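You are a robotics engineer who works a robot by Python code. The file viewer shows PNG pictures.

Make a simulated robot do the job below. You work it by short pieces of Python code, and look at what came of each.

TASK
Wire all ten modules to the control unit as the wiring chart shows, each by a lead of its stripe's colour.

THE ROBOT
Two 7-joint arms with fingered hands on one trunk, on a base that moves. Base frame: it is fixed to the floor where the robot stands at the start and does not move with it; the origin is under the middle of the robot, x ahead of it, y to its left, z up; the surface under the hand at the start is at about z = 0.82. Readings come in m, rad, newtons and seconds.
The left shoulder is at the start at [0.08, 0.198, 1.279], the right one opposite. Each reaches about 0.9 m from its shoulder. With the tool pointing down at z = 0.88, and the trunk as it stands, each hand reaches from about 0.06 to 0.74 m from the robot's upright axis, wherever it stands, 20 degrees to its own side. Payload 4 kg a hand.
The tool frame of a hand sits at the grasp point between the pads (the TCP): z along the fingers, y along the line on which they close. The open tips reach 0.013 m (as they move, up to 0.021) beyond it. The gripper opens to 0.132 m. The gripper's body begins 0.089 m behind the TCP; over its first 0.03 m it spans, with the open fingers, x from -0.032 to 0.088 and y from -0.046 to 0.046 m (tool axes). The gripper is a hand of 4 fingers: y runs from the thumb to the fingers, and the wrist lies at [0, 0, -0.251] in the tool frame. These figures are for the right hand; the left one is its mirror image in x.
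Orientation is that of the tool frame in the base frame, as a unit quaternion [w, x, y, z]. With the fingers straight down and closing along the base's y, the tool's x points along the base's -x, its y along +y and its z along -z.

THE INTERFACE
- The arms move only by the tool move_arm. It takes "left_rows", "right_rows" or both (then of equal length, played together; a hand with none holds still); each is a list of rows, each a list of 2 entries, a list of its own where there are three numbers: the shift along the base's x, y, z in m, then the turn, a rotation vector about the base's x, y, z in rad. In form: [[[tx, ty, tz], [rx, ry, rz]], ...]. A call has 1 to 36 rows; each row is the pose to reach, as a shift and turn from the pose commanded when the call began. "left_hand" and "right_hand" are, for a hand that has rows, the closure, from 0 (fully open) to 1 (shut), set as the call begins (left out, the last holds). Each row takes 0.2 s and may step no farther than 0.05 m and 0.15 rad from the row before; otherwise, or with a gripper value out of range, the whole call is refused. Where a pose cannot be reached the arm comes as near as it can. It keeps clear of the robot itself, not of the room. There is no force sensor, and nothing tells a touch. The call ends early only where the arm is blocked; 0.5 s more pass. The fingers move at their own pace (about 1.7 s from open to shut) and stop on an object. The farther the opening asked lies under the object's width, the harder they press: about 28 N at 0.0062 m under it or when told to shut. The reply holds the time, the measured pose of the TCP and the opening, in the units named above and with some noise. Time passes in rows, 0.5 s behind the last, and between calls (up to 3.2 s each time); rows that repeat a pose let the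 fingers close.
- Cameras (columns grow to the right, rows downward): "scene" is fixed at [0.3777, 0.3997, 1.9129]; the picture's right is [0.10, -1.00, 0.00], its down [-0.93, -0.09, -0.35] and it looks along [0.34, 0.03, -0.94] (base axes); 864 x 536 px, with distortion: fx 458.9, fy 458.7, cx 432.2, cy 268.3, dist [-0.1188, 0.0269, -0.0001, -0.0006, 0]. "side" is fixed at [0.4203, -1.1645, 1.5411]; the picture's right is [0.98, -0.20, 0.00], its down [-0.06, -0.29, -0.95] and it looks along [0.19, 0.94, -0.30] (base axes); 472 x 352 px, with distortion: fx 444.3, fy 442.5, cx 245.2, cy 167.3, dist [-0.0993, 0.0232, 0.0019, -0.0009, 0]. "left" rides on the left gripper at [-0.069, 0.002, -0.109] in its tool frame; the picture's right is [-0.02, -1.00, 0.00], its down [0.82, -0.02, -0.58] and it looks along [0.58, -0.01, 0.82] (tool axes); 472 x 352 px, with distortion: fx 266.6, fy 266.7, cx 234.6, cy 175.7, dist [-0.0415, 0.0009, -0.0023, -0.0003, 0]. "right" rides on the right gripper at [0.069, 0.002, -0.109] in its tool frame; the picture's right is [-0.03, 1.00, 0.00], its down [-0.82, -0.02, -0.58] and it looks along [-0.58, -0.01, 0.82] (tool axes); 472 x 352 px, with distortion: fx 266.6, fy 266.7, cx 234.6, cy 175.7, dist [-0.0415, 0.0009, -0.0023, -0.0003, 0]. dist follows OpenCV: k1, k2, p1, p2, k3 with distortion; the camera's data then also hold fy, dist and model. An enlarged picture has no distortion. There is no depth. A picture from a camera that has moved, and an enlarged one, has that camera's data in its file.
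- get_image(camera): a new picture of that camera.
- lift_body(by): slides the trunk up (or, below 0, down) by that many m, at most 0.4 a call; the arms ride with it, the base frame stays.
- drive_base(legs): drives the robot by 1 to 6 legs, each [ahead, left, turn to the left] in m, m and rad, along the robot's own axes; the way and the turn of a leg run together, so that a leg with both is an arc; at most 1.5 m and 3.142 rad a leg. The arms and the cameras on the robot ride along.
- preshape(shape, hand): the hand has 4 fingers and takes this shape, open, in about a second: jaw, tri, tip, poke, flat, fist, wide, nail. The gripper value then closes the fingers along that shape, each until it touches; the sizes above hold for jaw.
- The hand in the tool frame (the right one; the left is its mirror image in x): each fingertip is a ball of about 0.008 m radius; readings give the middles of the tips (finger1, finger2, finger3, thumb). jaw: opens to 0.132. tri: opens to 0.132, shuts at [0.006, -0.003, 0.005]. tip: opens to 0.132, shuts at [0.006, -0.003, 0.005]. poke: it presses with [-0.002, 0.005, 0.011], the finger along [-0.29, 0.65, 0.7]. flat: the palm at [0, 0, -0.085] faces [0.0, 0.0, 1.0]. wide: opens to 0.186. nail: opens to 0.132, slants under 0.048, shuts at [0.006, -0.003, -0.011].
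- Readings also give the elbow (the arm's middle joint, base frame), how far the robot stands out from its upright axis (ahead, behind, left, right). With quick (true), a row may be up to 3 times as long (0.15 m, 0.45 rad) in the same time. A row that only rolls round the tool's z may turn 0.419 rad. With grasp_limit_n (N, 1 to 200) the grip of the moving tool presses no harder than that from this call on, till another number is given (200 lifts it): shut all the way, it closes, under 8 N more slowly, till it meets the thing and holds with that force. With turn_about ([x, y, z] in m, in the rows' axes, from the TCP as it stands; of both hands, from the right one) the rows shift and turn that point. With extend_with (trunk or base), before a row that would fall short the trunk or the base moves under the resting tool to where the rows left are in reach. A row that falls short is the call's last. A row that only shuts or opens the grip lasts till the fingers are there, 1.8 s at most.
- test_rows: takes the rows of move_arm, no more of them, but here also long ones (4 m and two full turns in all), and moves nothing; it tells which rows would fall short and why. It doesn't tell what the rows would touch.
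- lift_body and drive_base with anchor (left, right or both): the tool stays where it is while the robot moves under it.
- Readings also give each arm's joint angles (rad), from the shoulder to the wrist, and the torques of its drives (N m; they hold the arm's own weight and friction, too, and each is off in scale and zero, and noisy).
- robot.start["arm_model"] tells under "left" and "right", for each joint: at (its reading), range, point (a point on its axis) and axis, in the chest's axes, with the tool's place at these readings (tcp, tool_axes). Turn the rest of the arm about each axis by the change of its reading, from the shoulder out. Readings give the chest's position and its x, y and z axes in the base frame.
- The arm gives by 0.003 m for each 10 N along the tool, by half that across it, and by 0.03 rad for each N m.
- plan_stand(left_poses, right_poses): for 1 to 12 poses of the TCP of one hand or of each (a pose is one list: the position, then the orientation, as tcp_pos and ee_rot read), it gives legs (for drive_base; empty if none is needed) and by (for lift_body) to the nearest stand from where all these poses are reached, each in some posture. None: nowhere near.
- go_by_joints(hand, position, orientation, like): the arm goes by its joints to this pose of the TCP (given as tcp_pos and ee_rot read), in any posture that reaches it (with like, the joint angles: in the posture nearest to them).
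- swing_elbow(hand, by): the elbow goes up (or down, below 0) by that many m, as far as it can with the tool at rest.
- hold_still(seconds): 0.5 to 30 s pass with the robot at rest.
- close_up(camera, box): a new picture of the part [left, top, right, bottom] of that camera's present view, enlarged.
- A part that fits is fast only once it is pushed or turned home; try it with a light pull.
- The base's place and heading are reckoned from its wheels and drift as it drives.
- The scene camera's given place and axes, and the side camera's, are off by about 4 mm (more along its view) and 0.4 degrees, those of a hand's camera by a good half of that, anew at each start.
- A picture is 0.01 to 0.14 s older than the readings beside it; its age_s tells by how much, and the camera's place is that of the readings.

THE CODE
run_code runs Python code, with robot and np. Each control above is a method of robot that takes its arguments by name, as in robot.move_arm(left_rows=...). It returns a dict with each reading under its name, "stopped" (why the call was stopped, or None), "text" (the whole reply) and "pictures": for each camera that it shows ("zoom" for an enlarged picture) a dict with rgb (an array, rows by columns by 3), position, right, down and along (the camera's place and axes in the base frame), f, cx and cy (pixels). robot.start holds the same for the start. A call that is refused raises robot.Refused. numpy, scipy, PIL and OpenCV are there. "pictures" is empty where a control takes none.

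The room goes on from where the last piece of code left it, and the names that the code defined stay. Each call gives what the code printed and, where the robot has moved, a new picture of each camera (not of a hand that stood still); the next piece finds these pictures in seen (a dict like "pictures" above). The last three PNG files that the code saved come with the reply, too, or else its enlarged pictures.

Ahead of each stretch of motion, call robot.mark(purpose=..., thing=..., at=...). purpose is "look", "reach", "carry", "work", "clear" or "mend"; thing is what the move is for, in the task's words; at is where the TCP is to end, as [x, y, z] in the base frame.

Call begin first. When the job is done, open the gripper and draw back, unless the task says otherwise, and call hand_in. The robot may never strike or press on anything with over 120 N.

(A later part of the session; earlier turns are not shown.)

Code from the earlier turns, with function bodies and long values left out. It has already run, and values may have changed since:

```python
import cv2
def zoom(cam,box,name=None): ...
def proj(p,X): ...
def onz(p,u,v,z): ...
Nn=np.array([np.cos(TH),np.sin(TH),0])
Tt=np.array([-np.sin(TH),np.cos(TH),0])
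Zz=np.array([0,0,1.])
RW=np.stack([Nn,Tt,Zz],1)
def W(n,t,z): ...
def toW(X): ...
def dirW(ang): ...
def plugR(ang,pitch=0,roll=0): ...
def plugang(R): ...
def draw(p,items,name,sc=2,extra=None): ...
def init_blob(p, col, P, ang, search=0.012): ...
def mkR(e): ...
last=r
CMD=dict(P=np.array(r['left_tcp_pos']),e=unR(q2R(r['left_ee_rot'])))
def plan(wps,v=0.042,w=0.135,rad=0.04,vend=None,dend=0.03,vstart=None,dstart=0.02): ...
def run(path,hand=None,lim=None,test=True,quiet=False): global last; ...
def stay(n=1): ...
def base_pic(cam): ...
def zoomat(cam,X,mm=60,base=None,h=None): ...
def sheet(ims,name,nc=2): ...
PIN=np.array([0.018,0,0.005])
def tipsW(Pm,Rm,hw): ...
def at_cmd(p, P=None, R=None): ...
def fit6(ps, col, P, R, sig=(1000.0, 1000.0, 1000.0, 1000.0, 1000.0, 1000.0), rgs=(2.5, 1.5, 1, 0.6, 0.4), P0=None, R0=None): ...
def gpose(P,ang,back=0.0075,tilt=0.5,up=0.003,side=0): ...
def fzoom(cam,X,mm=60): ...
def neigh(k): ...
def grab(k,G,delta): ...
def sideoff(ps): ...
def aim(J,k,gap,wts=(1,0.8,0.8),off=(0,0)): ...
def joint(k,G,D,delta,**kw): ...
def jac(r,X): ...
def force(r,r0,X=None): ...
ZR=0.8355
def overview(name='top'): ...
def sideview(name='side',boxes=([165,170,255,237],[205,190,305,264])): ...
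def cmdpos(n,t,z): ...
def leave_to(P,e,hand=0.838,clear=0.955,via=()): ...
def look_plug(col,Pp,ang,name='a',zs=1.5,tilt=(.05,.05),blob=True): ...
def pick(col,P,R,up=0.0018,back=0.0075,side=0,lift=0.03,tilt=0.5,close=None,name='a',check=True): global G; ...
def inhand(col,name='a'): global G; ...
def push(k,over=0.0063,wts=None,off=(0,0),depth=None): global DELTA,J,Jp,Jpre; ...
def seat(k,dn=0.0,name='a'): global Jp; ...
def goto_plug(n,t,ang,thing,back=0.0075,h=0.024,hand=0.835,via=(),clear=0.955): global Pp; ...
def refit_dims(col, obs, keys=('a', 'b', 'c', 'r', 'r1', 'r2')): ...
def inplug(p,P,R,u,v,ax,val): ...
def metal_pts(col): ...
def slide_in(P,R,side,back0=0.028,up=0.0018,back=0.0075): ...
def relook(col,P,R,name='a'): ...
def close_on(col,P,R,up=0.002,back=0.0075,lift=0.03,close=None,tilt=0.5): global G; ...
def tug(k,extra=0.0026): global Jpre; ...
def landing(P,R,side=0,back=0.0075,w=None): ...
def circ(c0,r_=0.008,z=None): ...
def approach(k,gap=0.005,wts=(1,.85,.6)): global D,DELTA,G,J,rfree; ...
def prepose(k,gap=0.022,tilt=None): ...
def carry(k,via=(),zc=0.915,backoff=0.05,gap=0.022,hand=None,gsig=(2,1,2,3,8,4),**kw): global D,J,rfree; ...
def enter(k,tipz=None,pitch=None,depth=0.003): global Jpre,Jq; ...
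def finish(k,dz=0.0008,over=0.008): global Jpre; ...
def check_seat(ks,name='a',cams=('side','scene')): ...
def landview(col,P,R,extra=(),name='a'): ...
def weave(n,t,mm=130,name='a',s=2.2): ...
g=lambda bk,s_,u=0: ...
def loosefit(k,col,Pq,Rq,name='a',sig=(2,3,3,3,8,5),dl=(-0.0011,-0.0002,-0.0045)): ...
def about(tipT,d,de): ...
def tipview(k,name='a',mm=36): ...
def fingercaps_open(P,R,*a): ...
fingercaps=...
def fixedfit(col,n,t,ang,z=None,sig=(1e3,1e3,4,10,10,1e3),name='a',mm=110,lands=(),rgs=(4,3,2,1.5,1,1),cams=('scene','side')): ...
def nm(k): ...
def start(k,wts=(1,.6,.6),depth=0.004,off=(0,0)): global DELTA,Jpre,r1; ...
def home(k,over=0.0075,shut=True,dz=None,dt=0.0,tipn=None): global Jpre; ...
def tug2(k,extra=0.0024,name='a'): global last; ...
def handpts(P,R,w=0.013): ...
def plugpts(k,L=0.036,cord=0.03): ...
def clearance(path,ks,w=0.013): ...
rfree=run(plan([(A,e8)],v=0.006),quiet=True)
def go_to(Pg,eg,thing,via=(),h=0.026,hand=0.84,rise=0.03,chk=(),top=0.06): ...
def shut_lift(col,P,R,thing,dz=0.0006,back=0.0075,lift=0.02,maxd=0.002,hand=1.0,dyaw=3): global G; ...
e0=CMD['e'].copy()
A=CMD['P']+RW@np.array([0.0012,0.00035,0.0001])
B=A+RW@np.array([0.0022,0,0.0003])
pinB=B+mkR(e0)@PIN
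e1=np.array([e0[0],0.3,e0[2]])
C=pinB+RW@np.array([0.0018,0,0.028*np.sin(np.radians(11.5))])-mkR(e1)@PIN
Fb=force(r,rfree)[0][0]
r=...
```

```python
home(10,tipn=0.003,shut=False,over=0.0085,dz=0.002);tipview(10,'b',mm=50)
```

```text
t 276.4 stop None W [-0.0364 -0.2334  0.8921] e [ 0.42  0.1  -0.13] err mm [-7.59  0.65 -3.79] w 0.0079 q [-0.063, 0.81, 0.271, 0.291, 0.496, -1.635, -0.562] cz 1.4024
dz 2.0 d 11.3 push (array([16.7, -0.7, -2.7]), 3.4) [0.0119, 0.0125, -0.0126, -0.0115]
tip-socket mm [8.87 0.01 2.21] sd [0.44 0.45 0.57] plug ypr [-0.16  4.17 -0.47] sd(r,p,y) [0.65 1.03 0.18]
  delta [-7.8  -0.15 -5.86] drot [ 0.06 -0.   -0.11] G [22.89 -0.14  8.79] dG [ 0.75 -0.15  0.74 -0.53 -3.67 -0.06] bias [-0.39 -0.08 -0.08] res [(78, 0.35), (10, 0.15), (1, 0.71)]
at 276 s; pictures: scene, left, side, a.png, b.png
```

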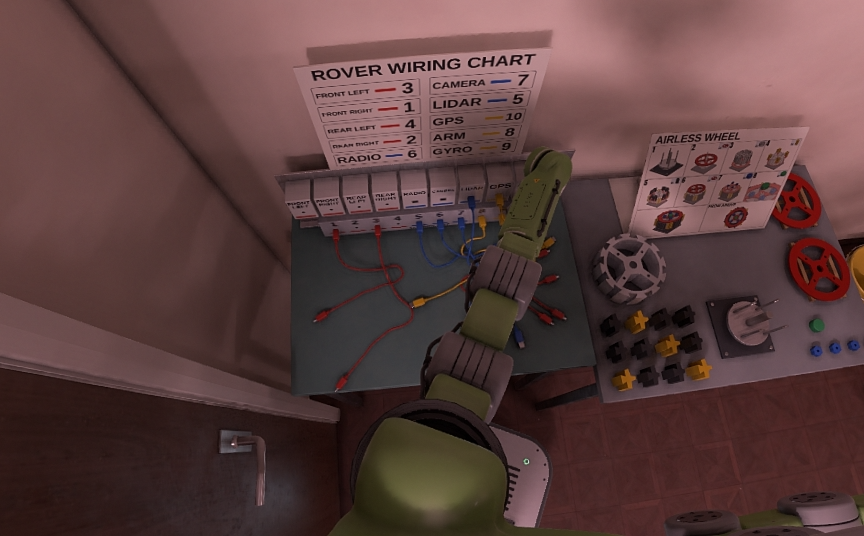

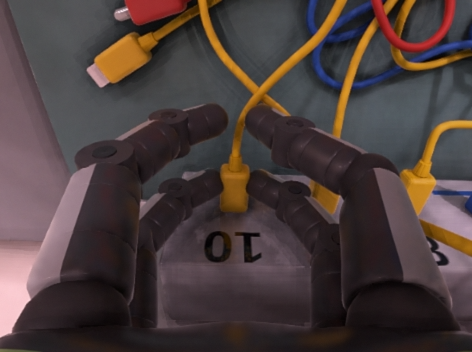

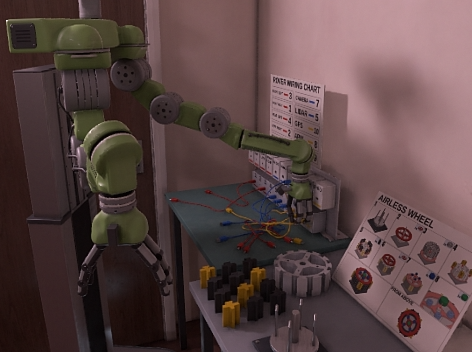

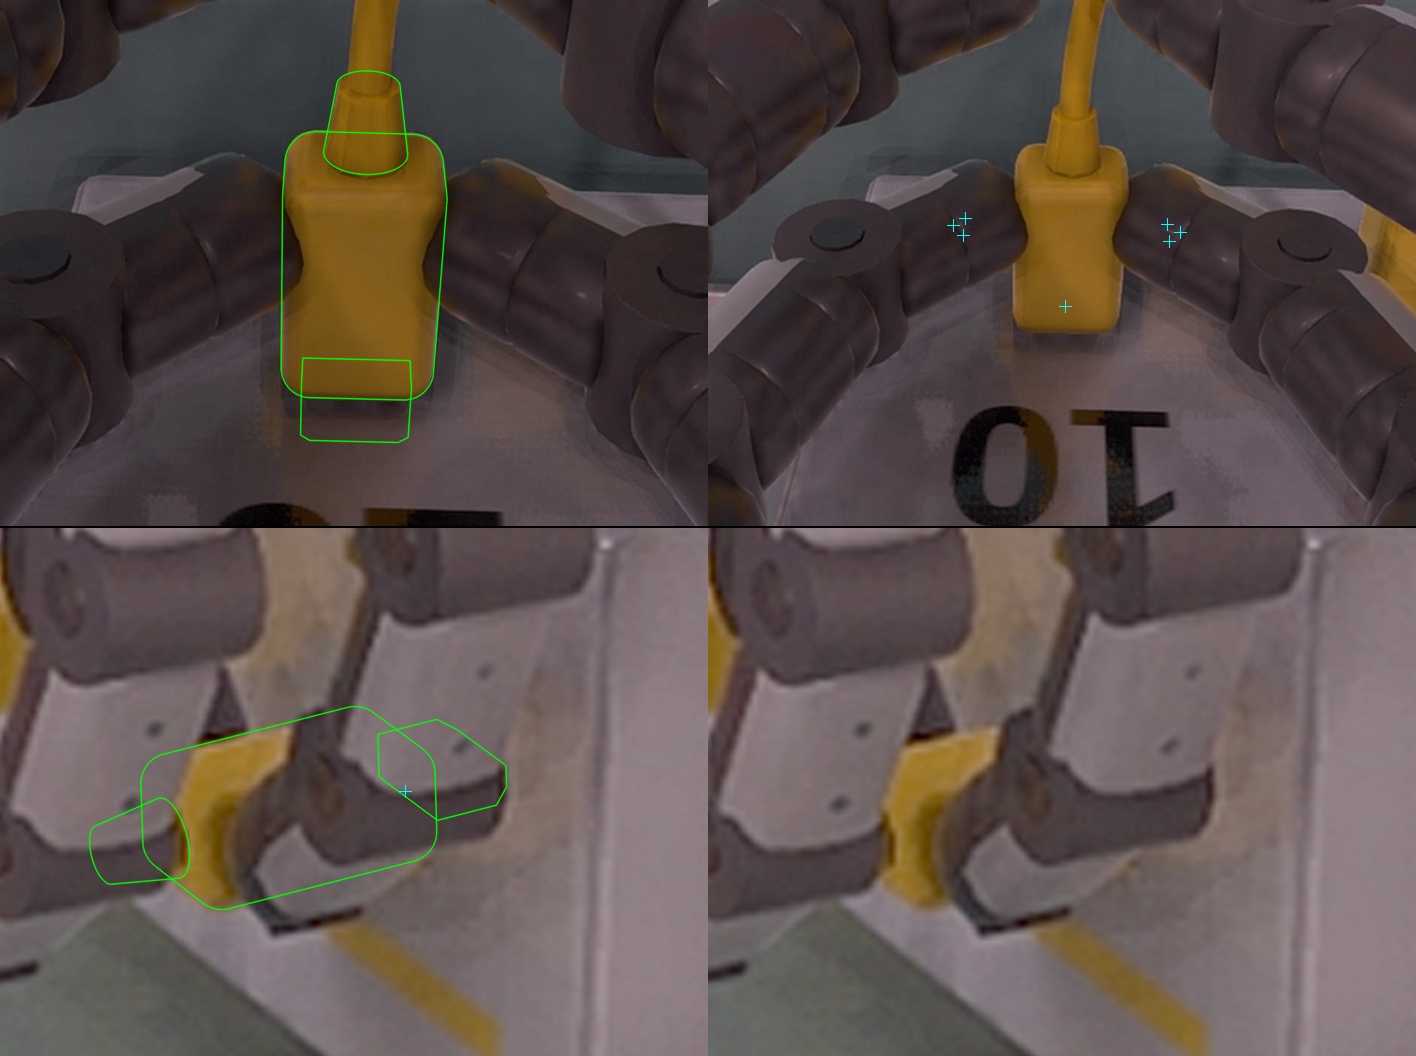

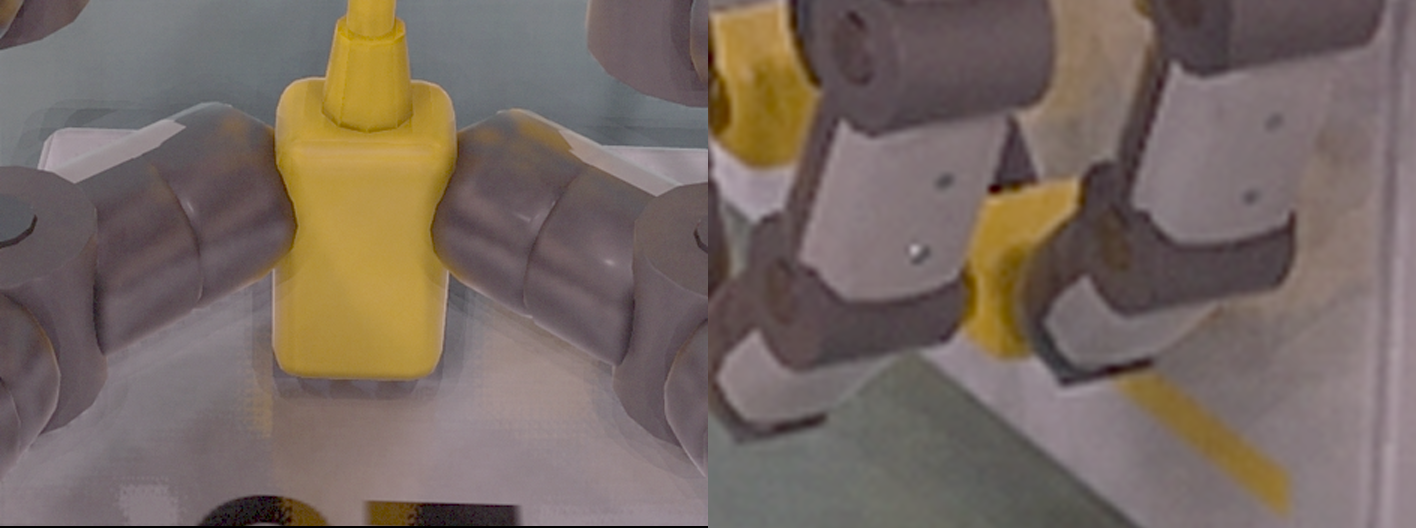

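```python
def tug2(k,extra=0.0022,name='b',dz=0.0):
    back=0.00042*force(last,rfree)[0][0]+extra
    robot.mark(purpose='work',thing='light pull on the plug in '+nm(k),at=(CMD['P']-back*Nn).tolist())
    r=run(plan([(CMD['P']-back*Nn+dz*Zz,CMD['e']+[0,-0.4,0])],v=0.004));print('pull',round(back*1e3,1),force(r,rfree));tipview(k,name,mm=50)
tug2(10,dz=-0.0016)
b=at_cmd(base_pic('left'));draw(at_cmd(zoom('left',[40,0,340,224])),[],'c',2.5);sideview(boxes=([185,170,285,244],[225,195,325,269]))
```

```text
t 277.8 stop None W [-0.0375 -0.2327  0.8935] e [ 0.42  0.2  -0.25] err mm [ 0.54  1.38 -0.79] w 0.0061 q [-0.068, 0.75, 0.34, 0.307, 0.506, -1.665, -0.545] cz 1.4026
pull 9.2 (array([ 0.6, -0.2,  2.4]), 3.1)
at 278 s; pictures: scene, side, b.png, c.png, side.png
```

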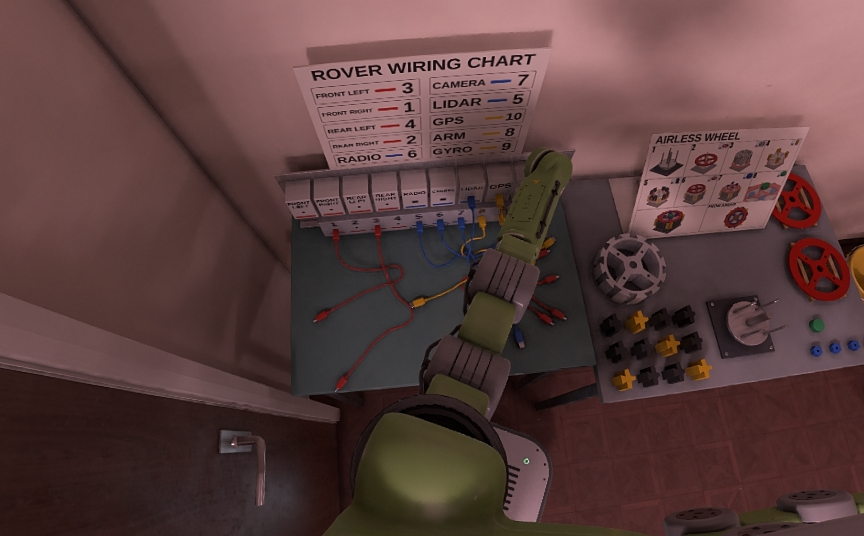

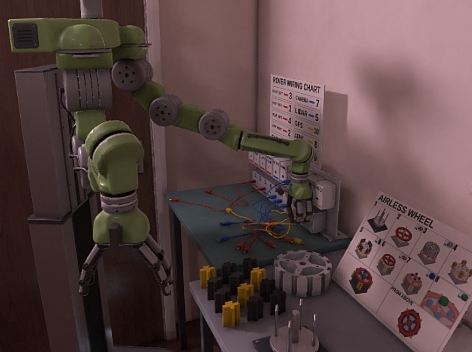

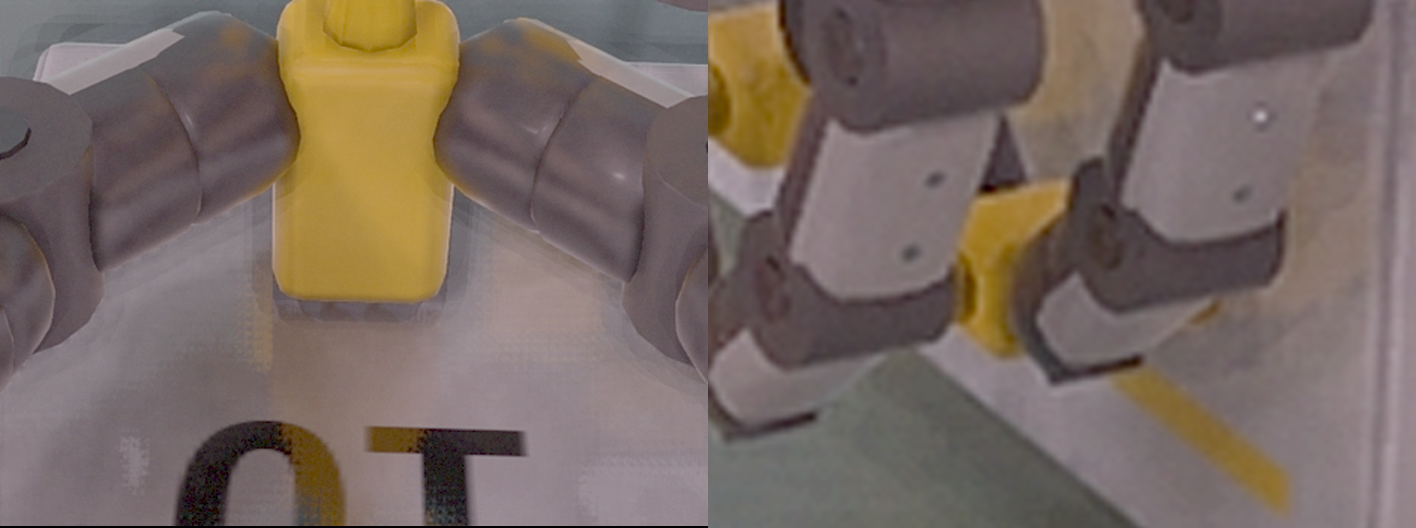

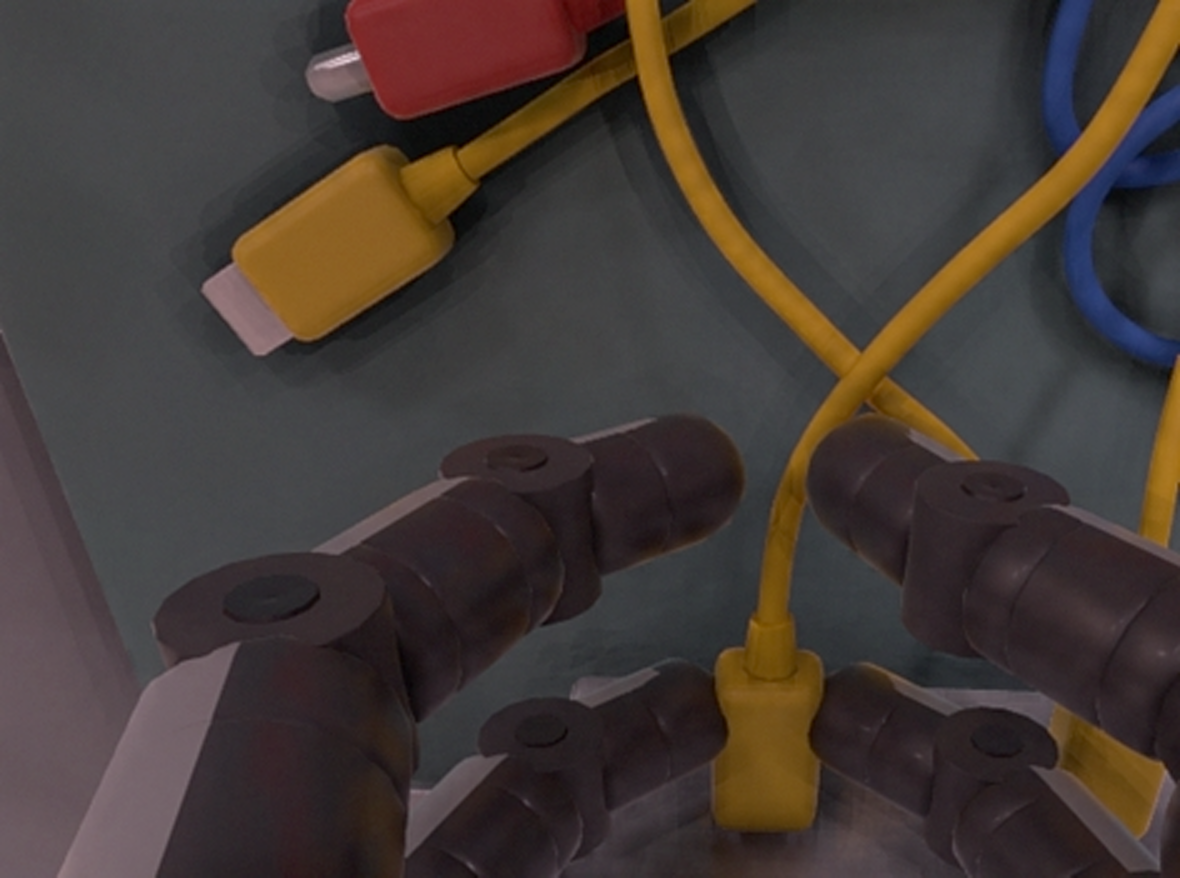

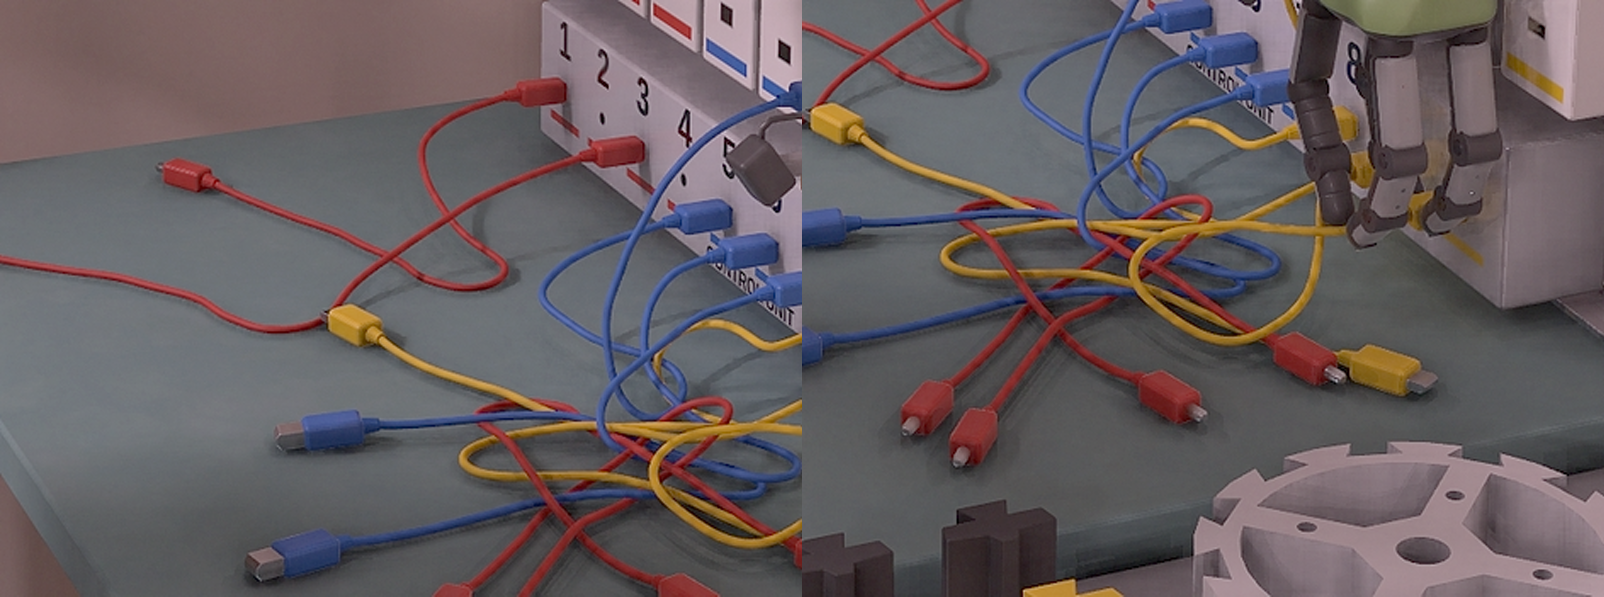

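```python
DELTA=np.array([-0.0005,0.0,-0.0038])
b=at_cmd(base_pic('left'),CMD['P']+RW@np.array([0.0005,0.0003,-0.0043]),mkR(CMD['e']))
Pp0=W(-0.076,-0.30,ZR+0.0062);pa=at_cmd(zoomat('left',Pp0,60,b),CMD['P']+RW@np.array([0.0005,0.0003,-0.0043]),mkR(CMD['e']))
d=init_blob(pa,'y',Pp0,-57,0.009);Pp0=onz(pa,*(proj(pa,Pp0)[0]+d),Pp0[2])
P1,R1_,inf=fit6([pa,fzoom('side',Pp0,70)],'y',Pp0,plugR(-57),sig=(1e3,1e3,1,2,2,1e3),rgs=(3,2,1.5,1,1));print(toW(P1),plugang(R1_),inf)
n_,t_,_=toW(P1);Pp=cmdpos(n_,t_,ZR+0.0065);a_=plugang(R1_)[0];Pg,eg=gpose(Pp,a_,up=0.002,back=0.005)
c=toW(CMD['P']);e0=CMD['e'].copy()
wps=[(CMD['P']+0.014*Zz-0.005*Nn,e0),(W(c[0]-0.022,c[1]-0.012,0.925),e0),(Pg+0.07*Zz-0.01*Tt,eg),(Pg+0.04*Zz,eg)]
path=np.r_[stay(2),plan(wps,rad=0.03,v=0.03,vstart=0.012,dstart=0.012,vend=0.015)];print(len(path),clearance(path[5:],[10,'GPS',9],0.019))
robot.mark(purpose='clear',thing='the plug in port 10',at=path[5,:3].tolist());robot.mark(purpose='reach',thing='yellow plug for module GYRO',at=Pg.tolist())
run(path,hand=0.84);Py,Ry=look_plug('y',Pp,a_);landview('y',Py,Ry,name='c');sideview(boxes=([205,170,305,244],[225,195,325,269]))
```

```text
[-0.0735 -0.2976  0.8429] [-59.6658   0.9664   0.2989] {'med': 0.34, 'n': 210, 'sd': [0.05, 0.07, 0.11, 0.68, 0.65, 0.14]}
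16 {10: (np.float64(7.0), 10), 'GPS': (np.float64(31.5), 0), 9: (np.float64(44.7), 0)}
t 281.9 stop None W [-0.0852 -0.2762  0.8913] e [-59.44   0.76  -0.29] err mm [-0.51  1.58 -1.34] w 0.0198 q [-0.176, 0.602, 0.415, 0.473, 0.564, -1.784, -1.429] cz 1.4026
plug [-0.0734 -0.2944  0.8477] [-58.15   0.     0.  ] {'med': 0.28, 'n': 140, 'sd': [0.09, 0.14, 0.26, 0.05, 0.05, 0.12]}
at 282 s; pictures: scene, left, side, a.png, c.png, side.png
```

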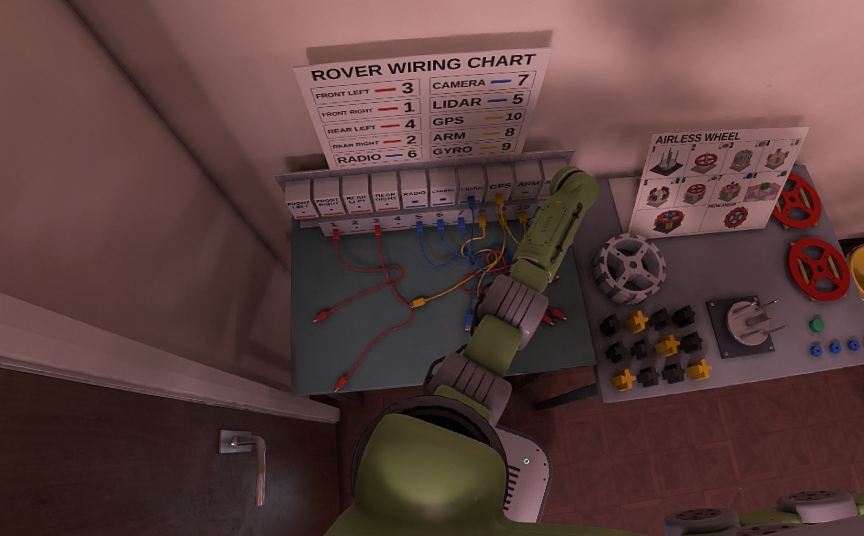

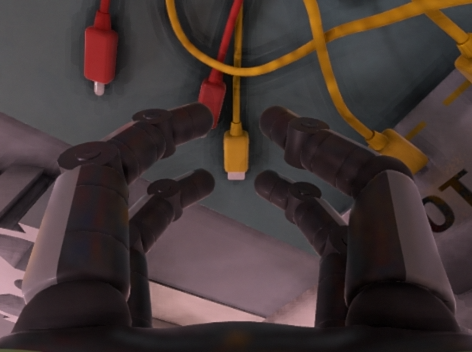

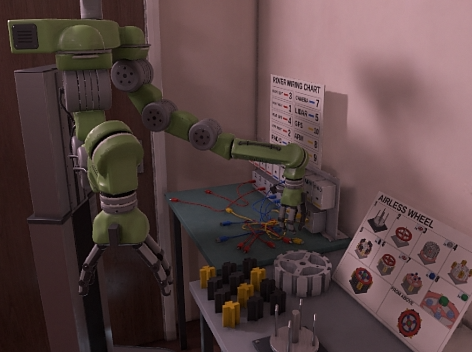

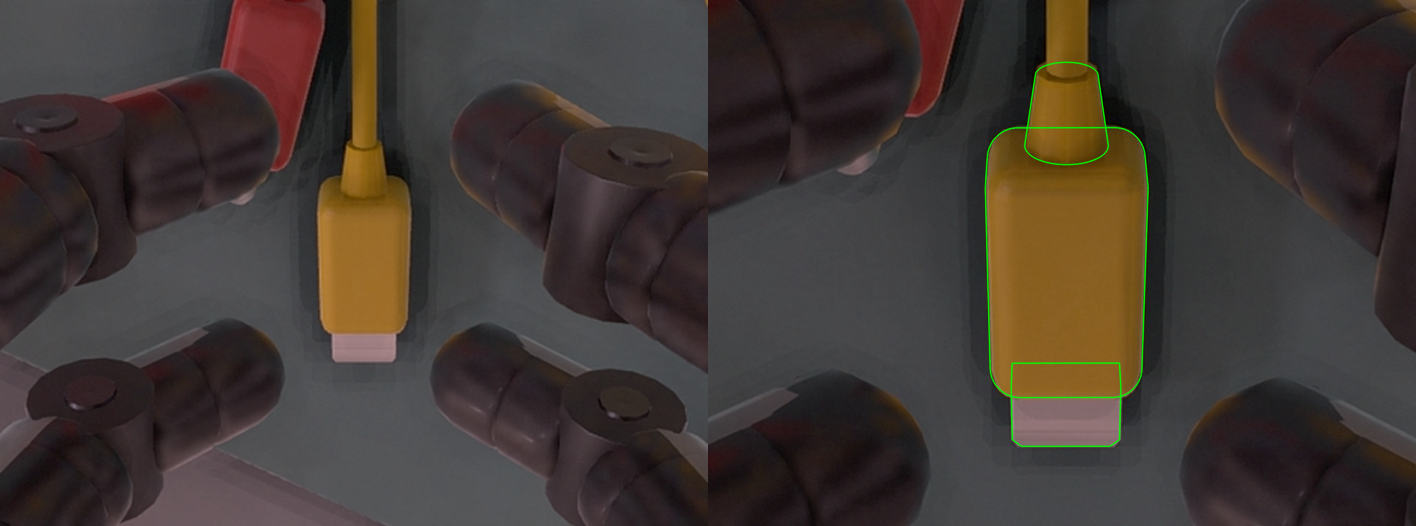

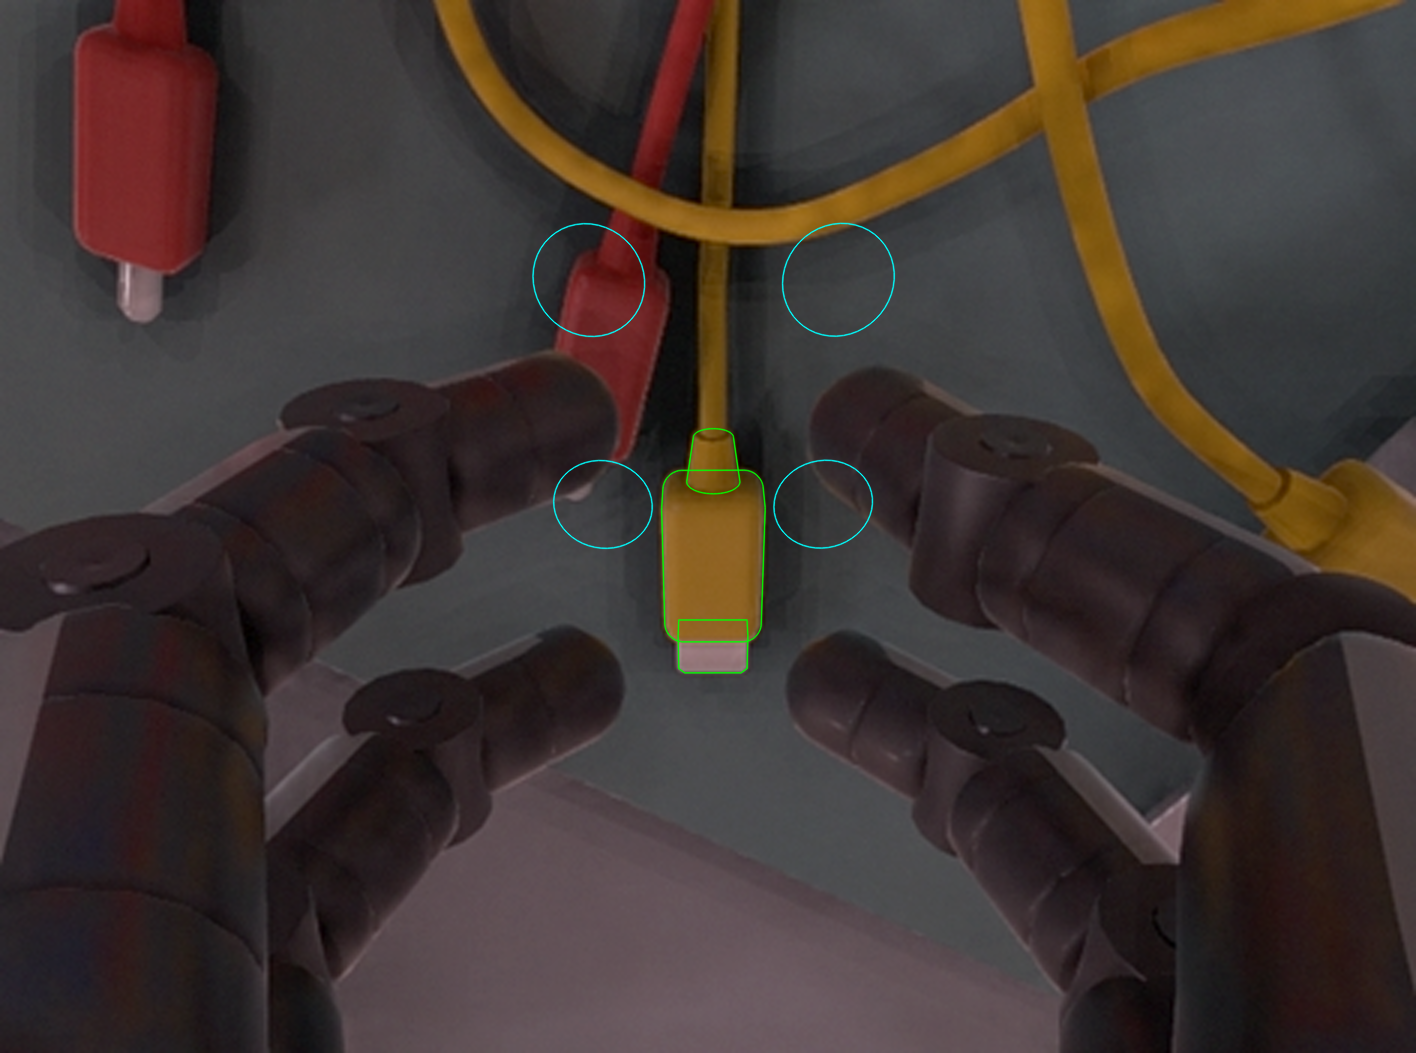

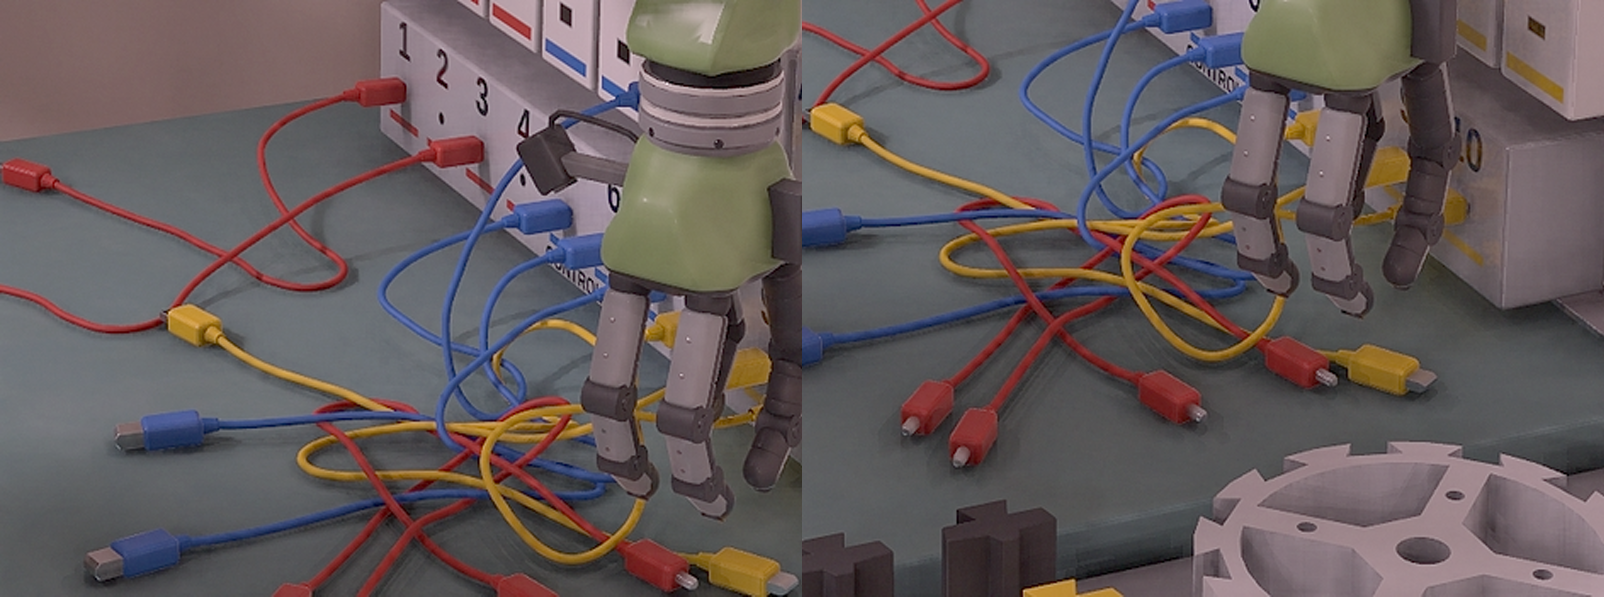

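```python
def handfit(col,n,t,ang,z=None,cams=('side',),sig=(1e3,1e3,1.5,4,4,1e3),name='a',blob=0.0):
    # result in the commanded frame
    Pt=CMD['P']+RW@DELTA;Rt=mkR(CMD['e']);P=W(n,t,z or ZR+0.0062);b=at_cmd(base_pic('left'),Pt,Rt);pa=at_cmd(zoomat('left',P,65,b),Pt,Rt);w_=last['left_width']/2+0.008
    pa['mask']=[(c0,r_) for c0,r_,s_,x_ in fingercaps(Pt,Rt,w_,w_)]
    if blob: d=init_blob(pa,col,P,ang,blob);P=onz(pa,*(proj(pa,P)[0]+d),P[2])
    pp=[pa]+[fzoom(c,P,70) for c in cams];P,R,inf=fit6(pp,col,P,plugR(ang),sig=sig,rgs=(4,3,2,1.5,1,1));print(toW(P),plugang(R).round(1),inf)
    sheet([cv2.resize(draw(p,[(col,P,R)],None,1.5),(708,528)) for p in pp],name);return P-RW@DELTA,R
Pr,Rr=handfit('r',-0.103,-0.2785,-72)
Ly=lambda X:(plugR(-58.15).T@(X-Py)*1e3).round(1)
print('red centre',Ly(Pr),'tip',Ly(Pr+0.023*Rr[:,0]),'inner corners',Ly(Pr+Rr@[0.0138,0.0069,0]),Ly(Pr+Rr@[-0.0138,0.0069,0]))
for yw,bk in ((-90,0.0),(-88,-0.002),(-58,0.005)):
    Pg,eg=gpose(Py,yw,back=bk,up=0.002);print(yw,[Ly(t).tolist() for t in tipsW(Pg,mkR(eg),0.0187)])
```

```text
[-0.1046 -0.2748  0.8421] [-72.8  -1.5   1.8] {'med': 0.5, 'n': 150, 'sd': [0.07, 0.09, 0.14, 0.98, 0.83, 0.25]}
red centre [-32.9 -15.7  -1.8] tip [-10.7 -21.5  -2.4] inner corners [-17.8 -12.6  -1.9] [-44.5  -5.6  -1.2]
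-90 [[-40.4, 3.1, 1.7], [-20.7, 34.9, 1.7], [-9.9, -15.9, 2.0], [9.9, 15.9, 2.0]]
-88 [[-38.8, 0.7, 1.7], [-20.2, 33.1, 1.7], [-7.6, -17.2, 2.0], [11.0, 15.2, 2.0]]
-58 [[-40.9, -18.8, 1.7], [-41.0, 18.6, 1.7], [-5.0, -18.7, 2.0], [-5.0, 18.7, 2.0]]
at 282 s; pictures: a.png
```

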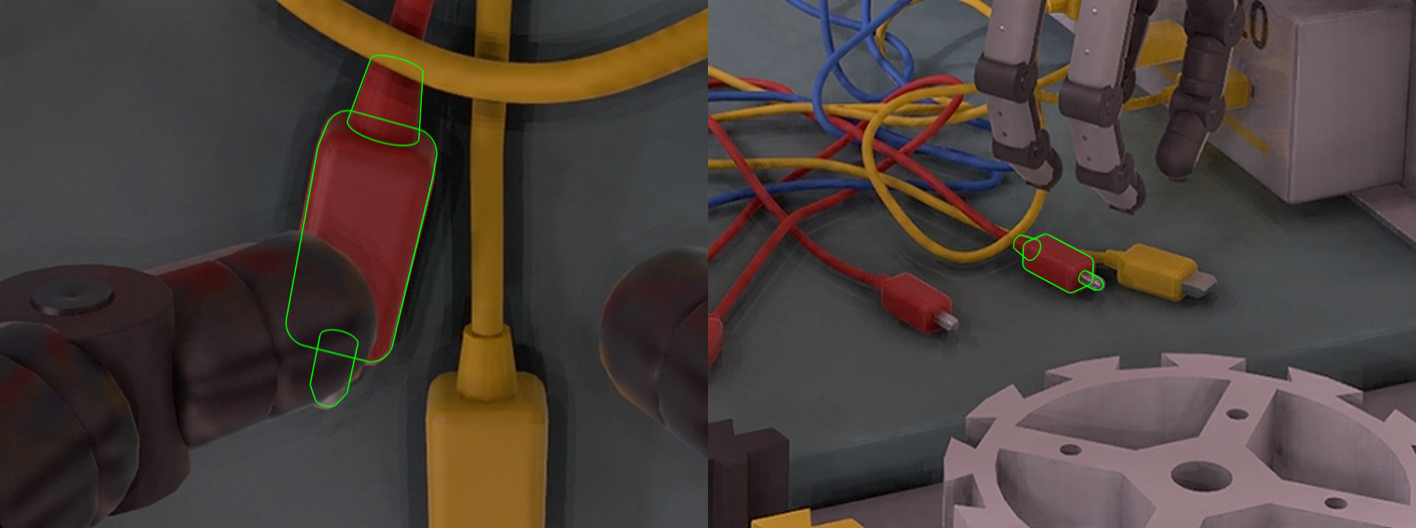

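```python
def gp(yw,x,u,s=0.0):
    e=np.array([yw,0.5,0.]);pin=Py+u*Zz+x*dirW(-58.15)+s*dirW(31.85);return pin-mkR(e)@PIN,e
wps=[gp(-88,0.004,0.022),gp(-88,0.004,0.0062),gp(-76,0.004,0.0055),gp(-66,0.003,0.0025),gp(-54,0.002,0.002),gp(-58,-0.004,0.0008)]
path=plan(wps,v=0.009,w=0.1,rad=0.003);print(len(path),clearance(path,[10,'GPS'],0.019));r0=last
robot.mark(purpose='reach',thing='yellow plug for module GYRO',at=wps[-1][0].tolist())
r=run(path);print(force(r,r0,CMD['P']));Py,Ry=relook('y',Py,Ry)
```

```text
16 {10: (np.float64(-10.3), 15), 'GPS': (np.float64(28.4), 6)}
t 285.5 stop None W [-0.0842 -0.2778  0.8555] e [-57.7    0.72   0.06] err mm [ 0.84 -2.04  2.14] w 0.0203 q [-0.175, 0.702, 0.271, 0.386, 0.483, -1.604, -1.475] cz 1.4027
(array([-3.2,  2. , -3.5]), 2.2)
pinch in plug [-9.72 -0.45  2.08] [-0.0687 -0.298   0.8465] [-48.1   0.1  -0.1] {'med': 1.52, 'n': 35, 'sd': [0.37, 0.51, 0.86, 0.3, 0.99, 0.57]}
at 286 s; pictures: scene, left, side, a.png
```

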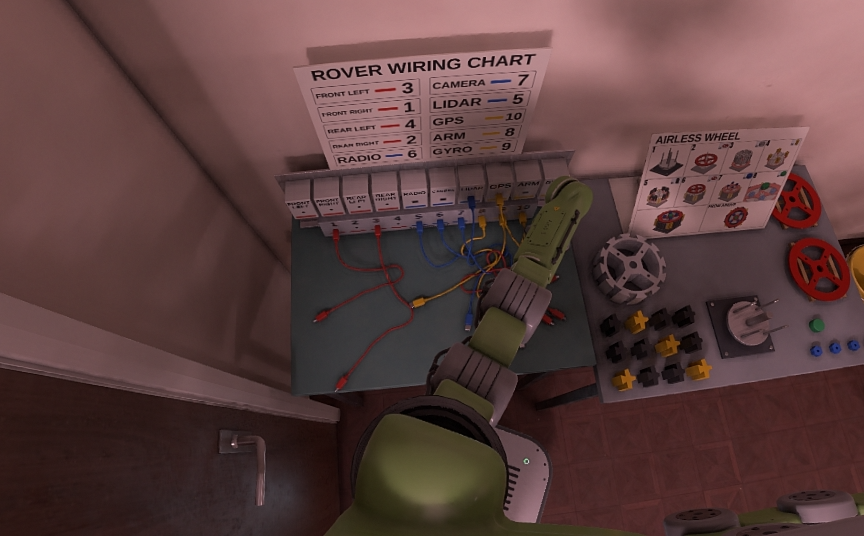

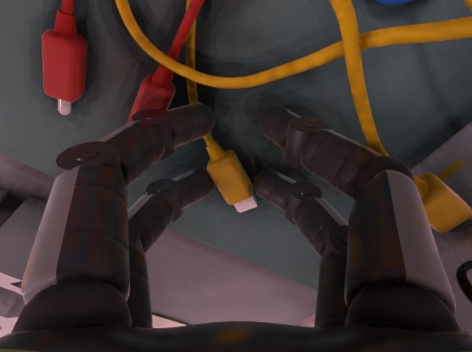

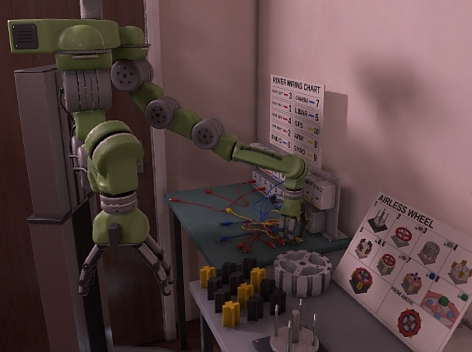

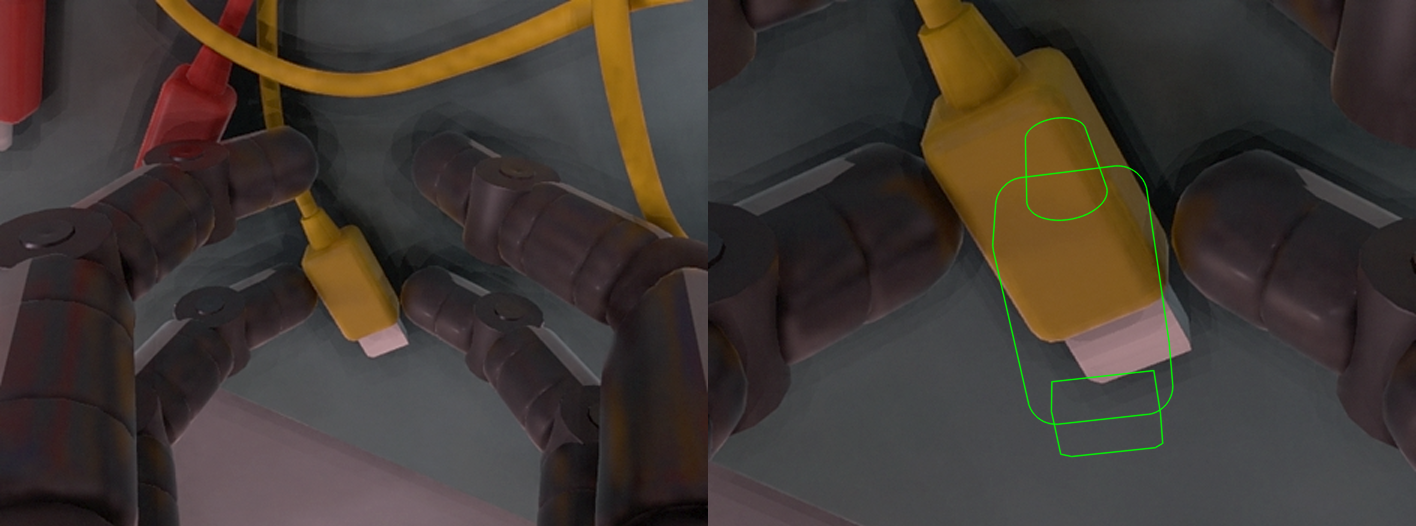

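```python
pin0=CMD['P']+mkR(CMD['e'])@PIN
def pp_(e,x=0,s=0,u=0):
    e=np.array(e,float);return pin0+x*dirW(e[0])+s*dirW(e[0]+90)+u*Zz-mkR(e)@PIN,e
robot.mark(purpose='mend',thing='square up the yellow plug for module GYRO',at=pp_([-58,.5,0],-0.007)[0].tolist())
r=run(plan([pp_([-58,-10,0],0,0,0.0022),pp_([-58,-11,0],-0.007,0,0.0022)],v=0.009,w=0.1,rad=0.003))
r=run(np.r_[stay(2),plan([pp_([-58,0.5,0],-0.007,0,0.0008)],v=0.009,w=0.08)],hand=0.885);print(force(r,r0,CMD['P']),r['left_fingertips'])
Py,Ry=relook('y',CMD['P']+mkR(CMD['e'])@PIN+0.004*dirW(-58)-0.003*Zz,plugR(-55))
```

```text
left hand would fall short: row 3, 4, 5 (row 3: the arm is stretched; short by 0.003 m and 0.087 rad; the last pose is in reach with the trunk moved by -0.05 m; with extend_with the robot looks for a place from which the rows are in reach)
left fingertips at the last pose, as now bent (base frame): [[0.822, 0.175, 0.858], [0.845, 0.149, 0.851], [0.873, 0.175, 0.85], [0.848, 0.201, 0.857]]
Traceback (most recent call last):
  File "code151", line 5, in <module>
    r=run(plan([pp_([-58,-10,0],0,0,0.0022),pp_([-58,-11,0],-0.007,0,0.0022)],v=0.009,w=0.1,rad=0.003))
  File "code17", line 40, in run
    if 'every row is in reach' not in t: print(t); raise RuntimeError('not in reach')
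                                                   ^^^^^^^^^^^^^^^^^^^^^^^^^^^^^^^^^^
RuntimeError: not in reach
at 286 s; pictures: scene, side
```

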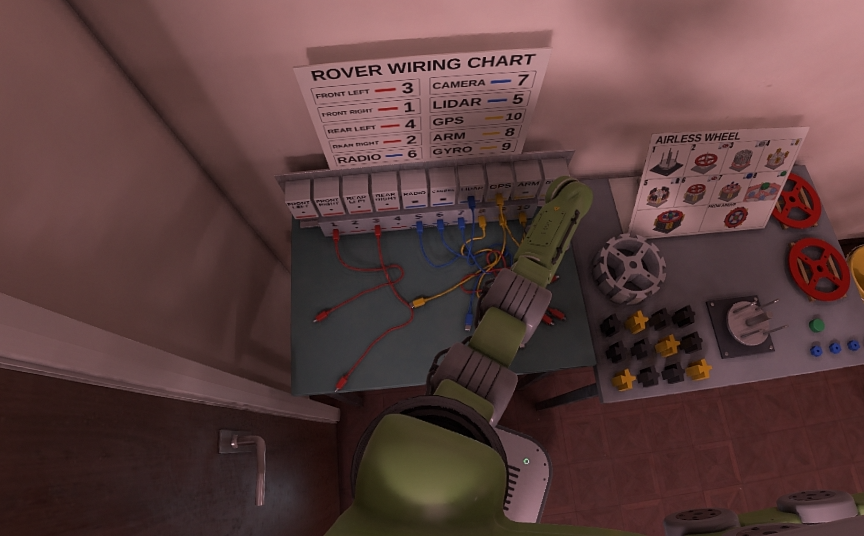

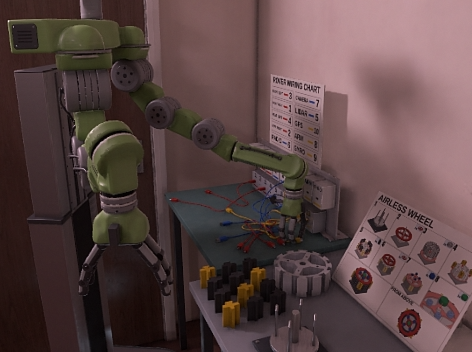

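```python
r=run(plan([pp_([-58,-4.5,0],0,0,0.005),pp_([-58,-5,0],-0.007,0,0.005)],v=0.007,w=0.06,rad=0.002))
r=run(np.r_[stay(2),plan([pp_([-58,0.5,0],-0.007,0,0.004),pp_([-58,0.5,0],-0.007,0,0.0008)],v=0.004,w=0.06,rad=0.002)],hand=0.885);print(force(r,r0,CMD['P']),r['left_fingertips'])
Py,Ry=relook('y',CMD['P']+mkR(CMD['e'])@PIN+0.004*dirW(-58)-0.003*Zz,plugR(-55))
```

```text
t 288.1 stop None W [-0.0884 -0.2681  0.8603] e [-58.22  -4.74  -0.31] err mm [0.08 2.19 0.23] w 0.0202 q [-0.183, 0.864, 0.065, 0.405, 0.489, -1.693, -1.431] cz 1.3991
t 291.3 stop None W [-0.0891 -0.2682  0.855 ] e [-58.21   0.41  -0.07] err mm [-0.38  1.57  0.84] w 0.0153 q [-0.169, 0.661, 0.206, 0.562, 0.527, -1.709, -1.445] cz 1.3995
(array([ 0. , -0.5, -2. ]), 1.1) [[-0.0179, 0.0149, 0.005], [0.0184, 0.0164, 0.0054], [0.0185, -0.0159, 0.0049], [-0.0178, -0.0163, 0.0055]]
pinch in plug [-2.48 -0.39  2.51] [-0.0771 -0.2866  0.8468] [-44.2   1.   -0.1] {'med': 0.32, 'n': 97, 'sd': [0.15, 0.23, 0.36, 0.28, 0.72, 0.19]}
at 291 s; pictures: scene, left, side, a.png
```

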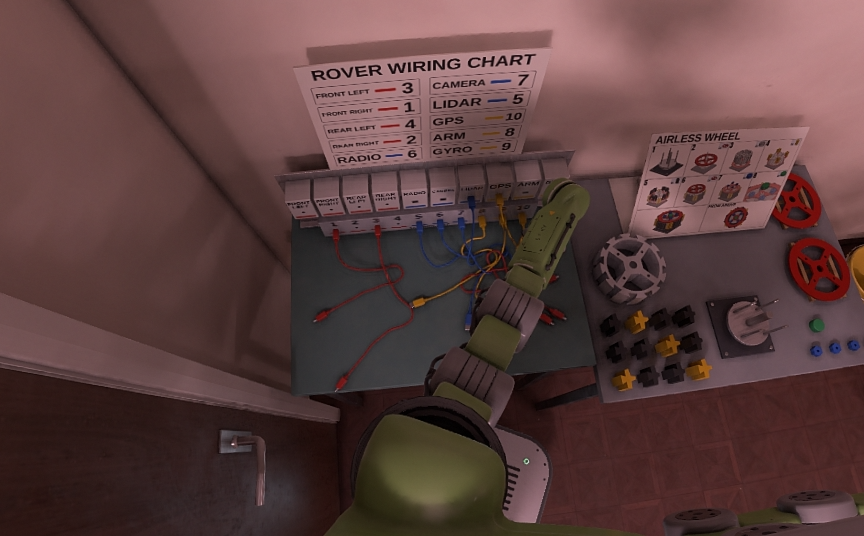

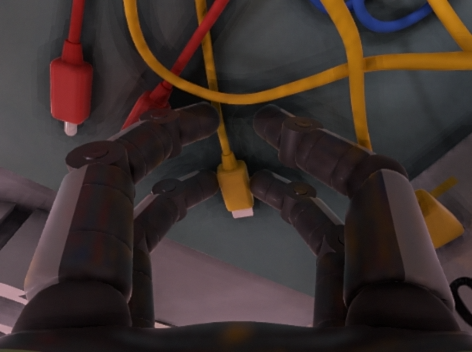

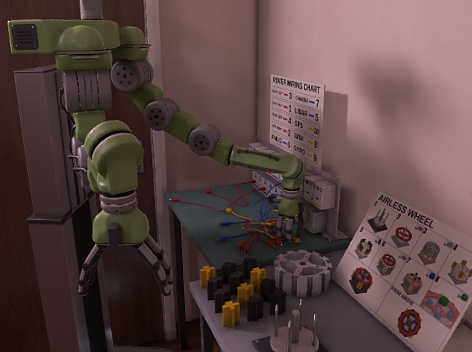

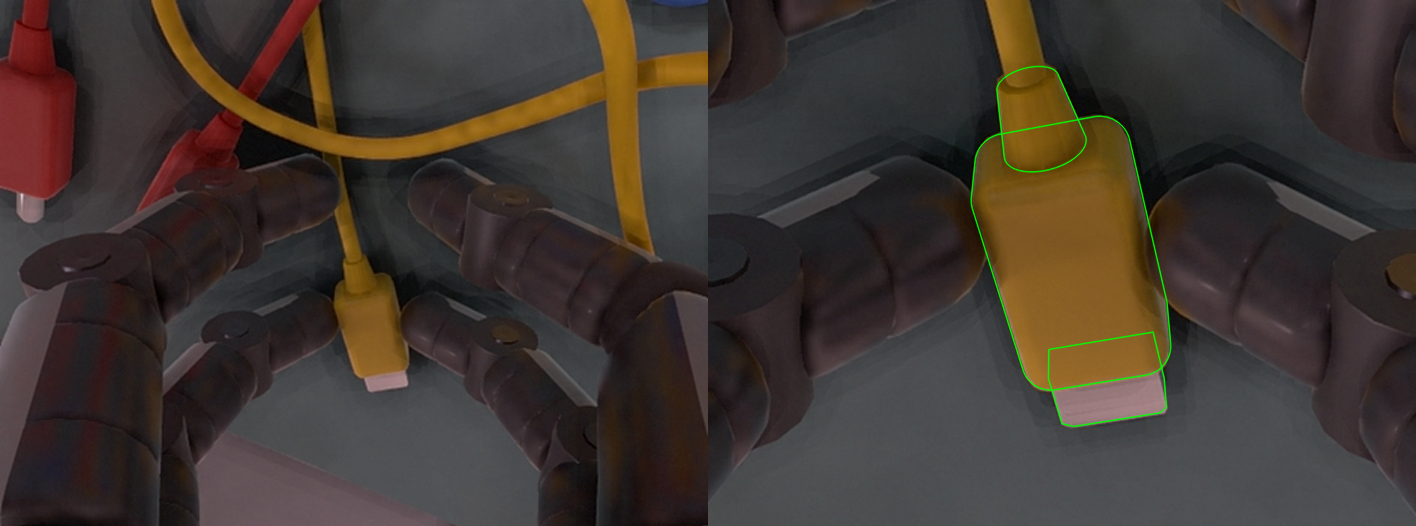

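```python
pin0=CMD['P']+mkR(CMD['e'])@PIN
Pd,e=pp_([-53,0.5,0],-0.001,0,-0.0003);G=(np.array([0.0215,0,0.0078]),mkR(e).T@plugR(-51))
robot.mark(purpose='carry',thing='yellow plug to module GYRO',at=(Pd+0.015*Zz).tolist())
r=run(np.r_[np.tile(np.r_[Pd,e],(5,1)),[np.r_[Pd+u*(0.015*Zz+0.008*dirW(-53)),e] for u in (0.25,0.7,1)]],hand=0.965);inhand('y')
```

```text
t 293.4 stop None W [-0.0862 -0.275   0.8696] e [-53.02   0.3   -0.13] err mm [-0.37  1.25  0.74] w 0.0091 q [-0.176, 0.67, 0.234, 0.548, 0.539, -1.742, -1.333] cz 1.3998
G [22.27 -0.3   7.57] ypr [ 3.44  4.03 -0.22] {'med': 0.26, 'n': 79, 'sd': [0.23, 0.29, 0.51, 0.83, 1.33, 0.19]} [[-0.0176, 0.0042, 0.0011], [0.0179, 0.013, 0.0051], [0.0182, -0.0128, 0.0037], [-0.0178, -0.0058, 0.0018]]
at 293 s; pictures: scene, left, side, a.png
```

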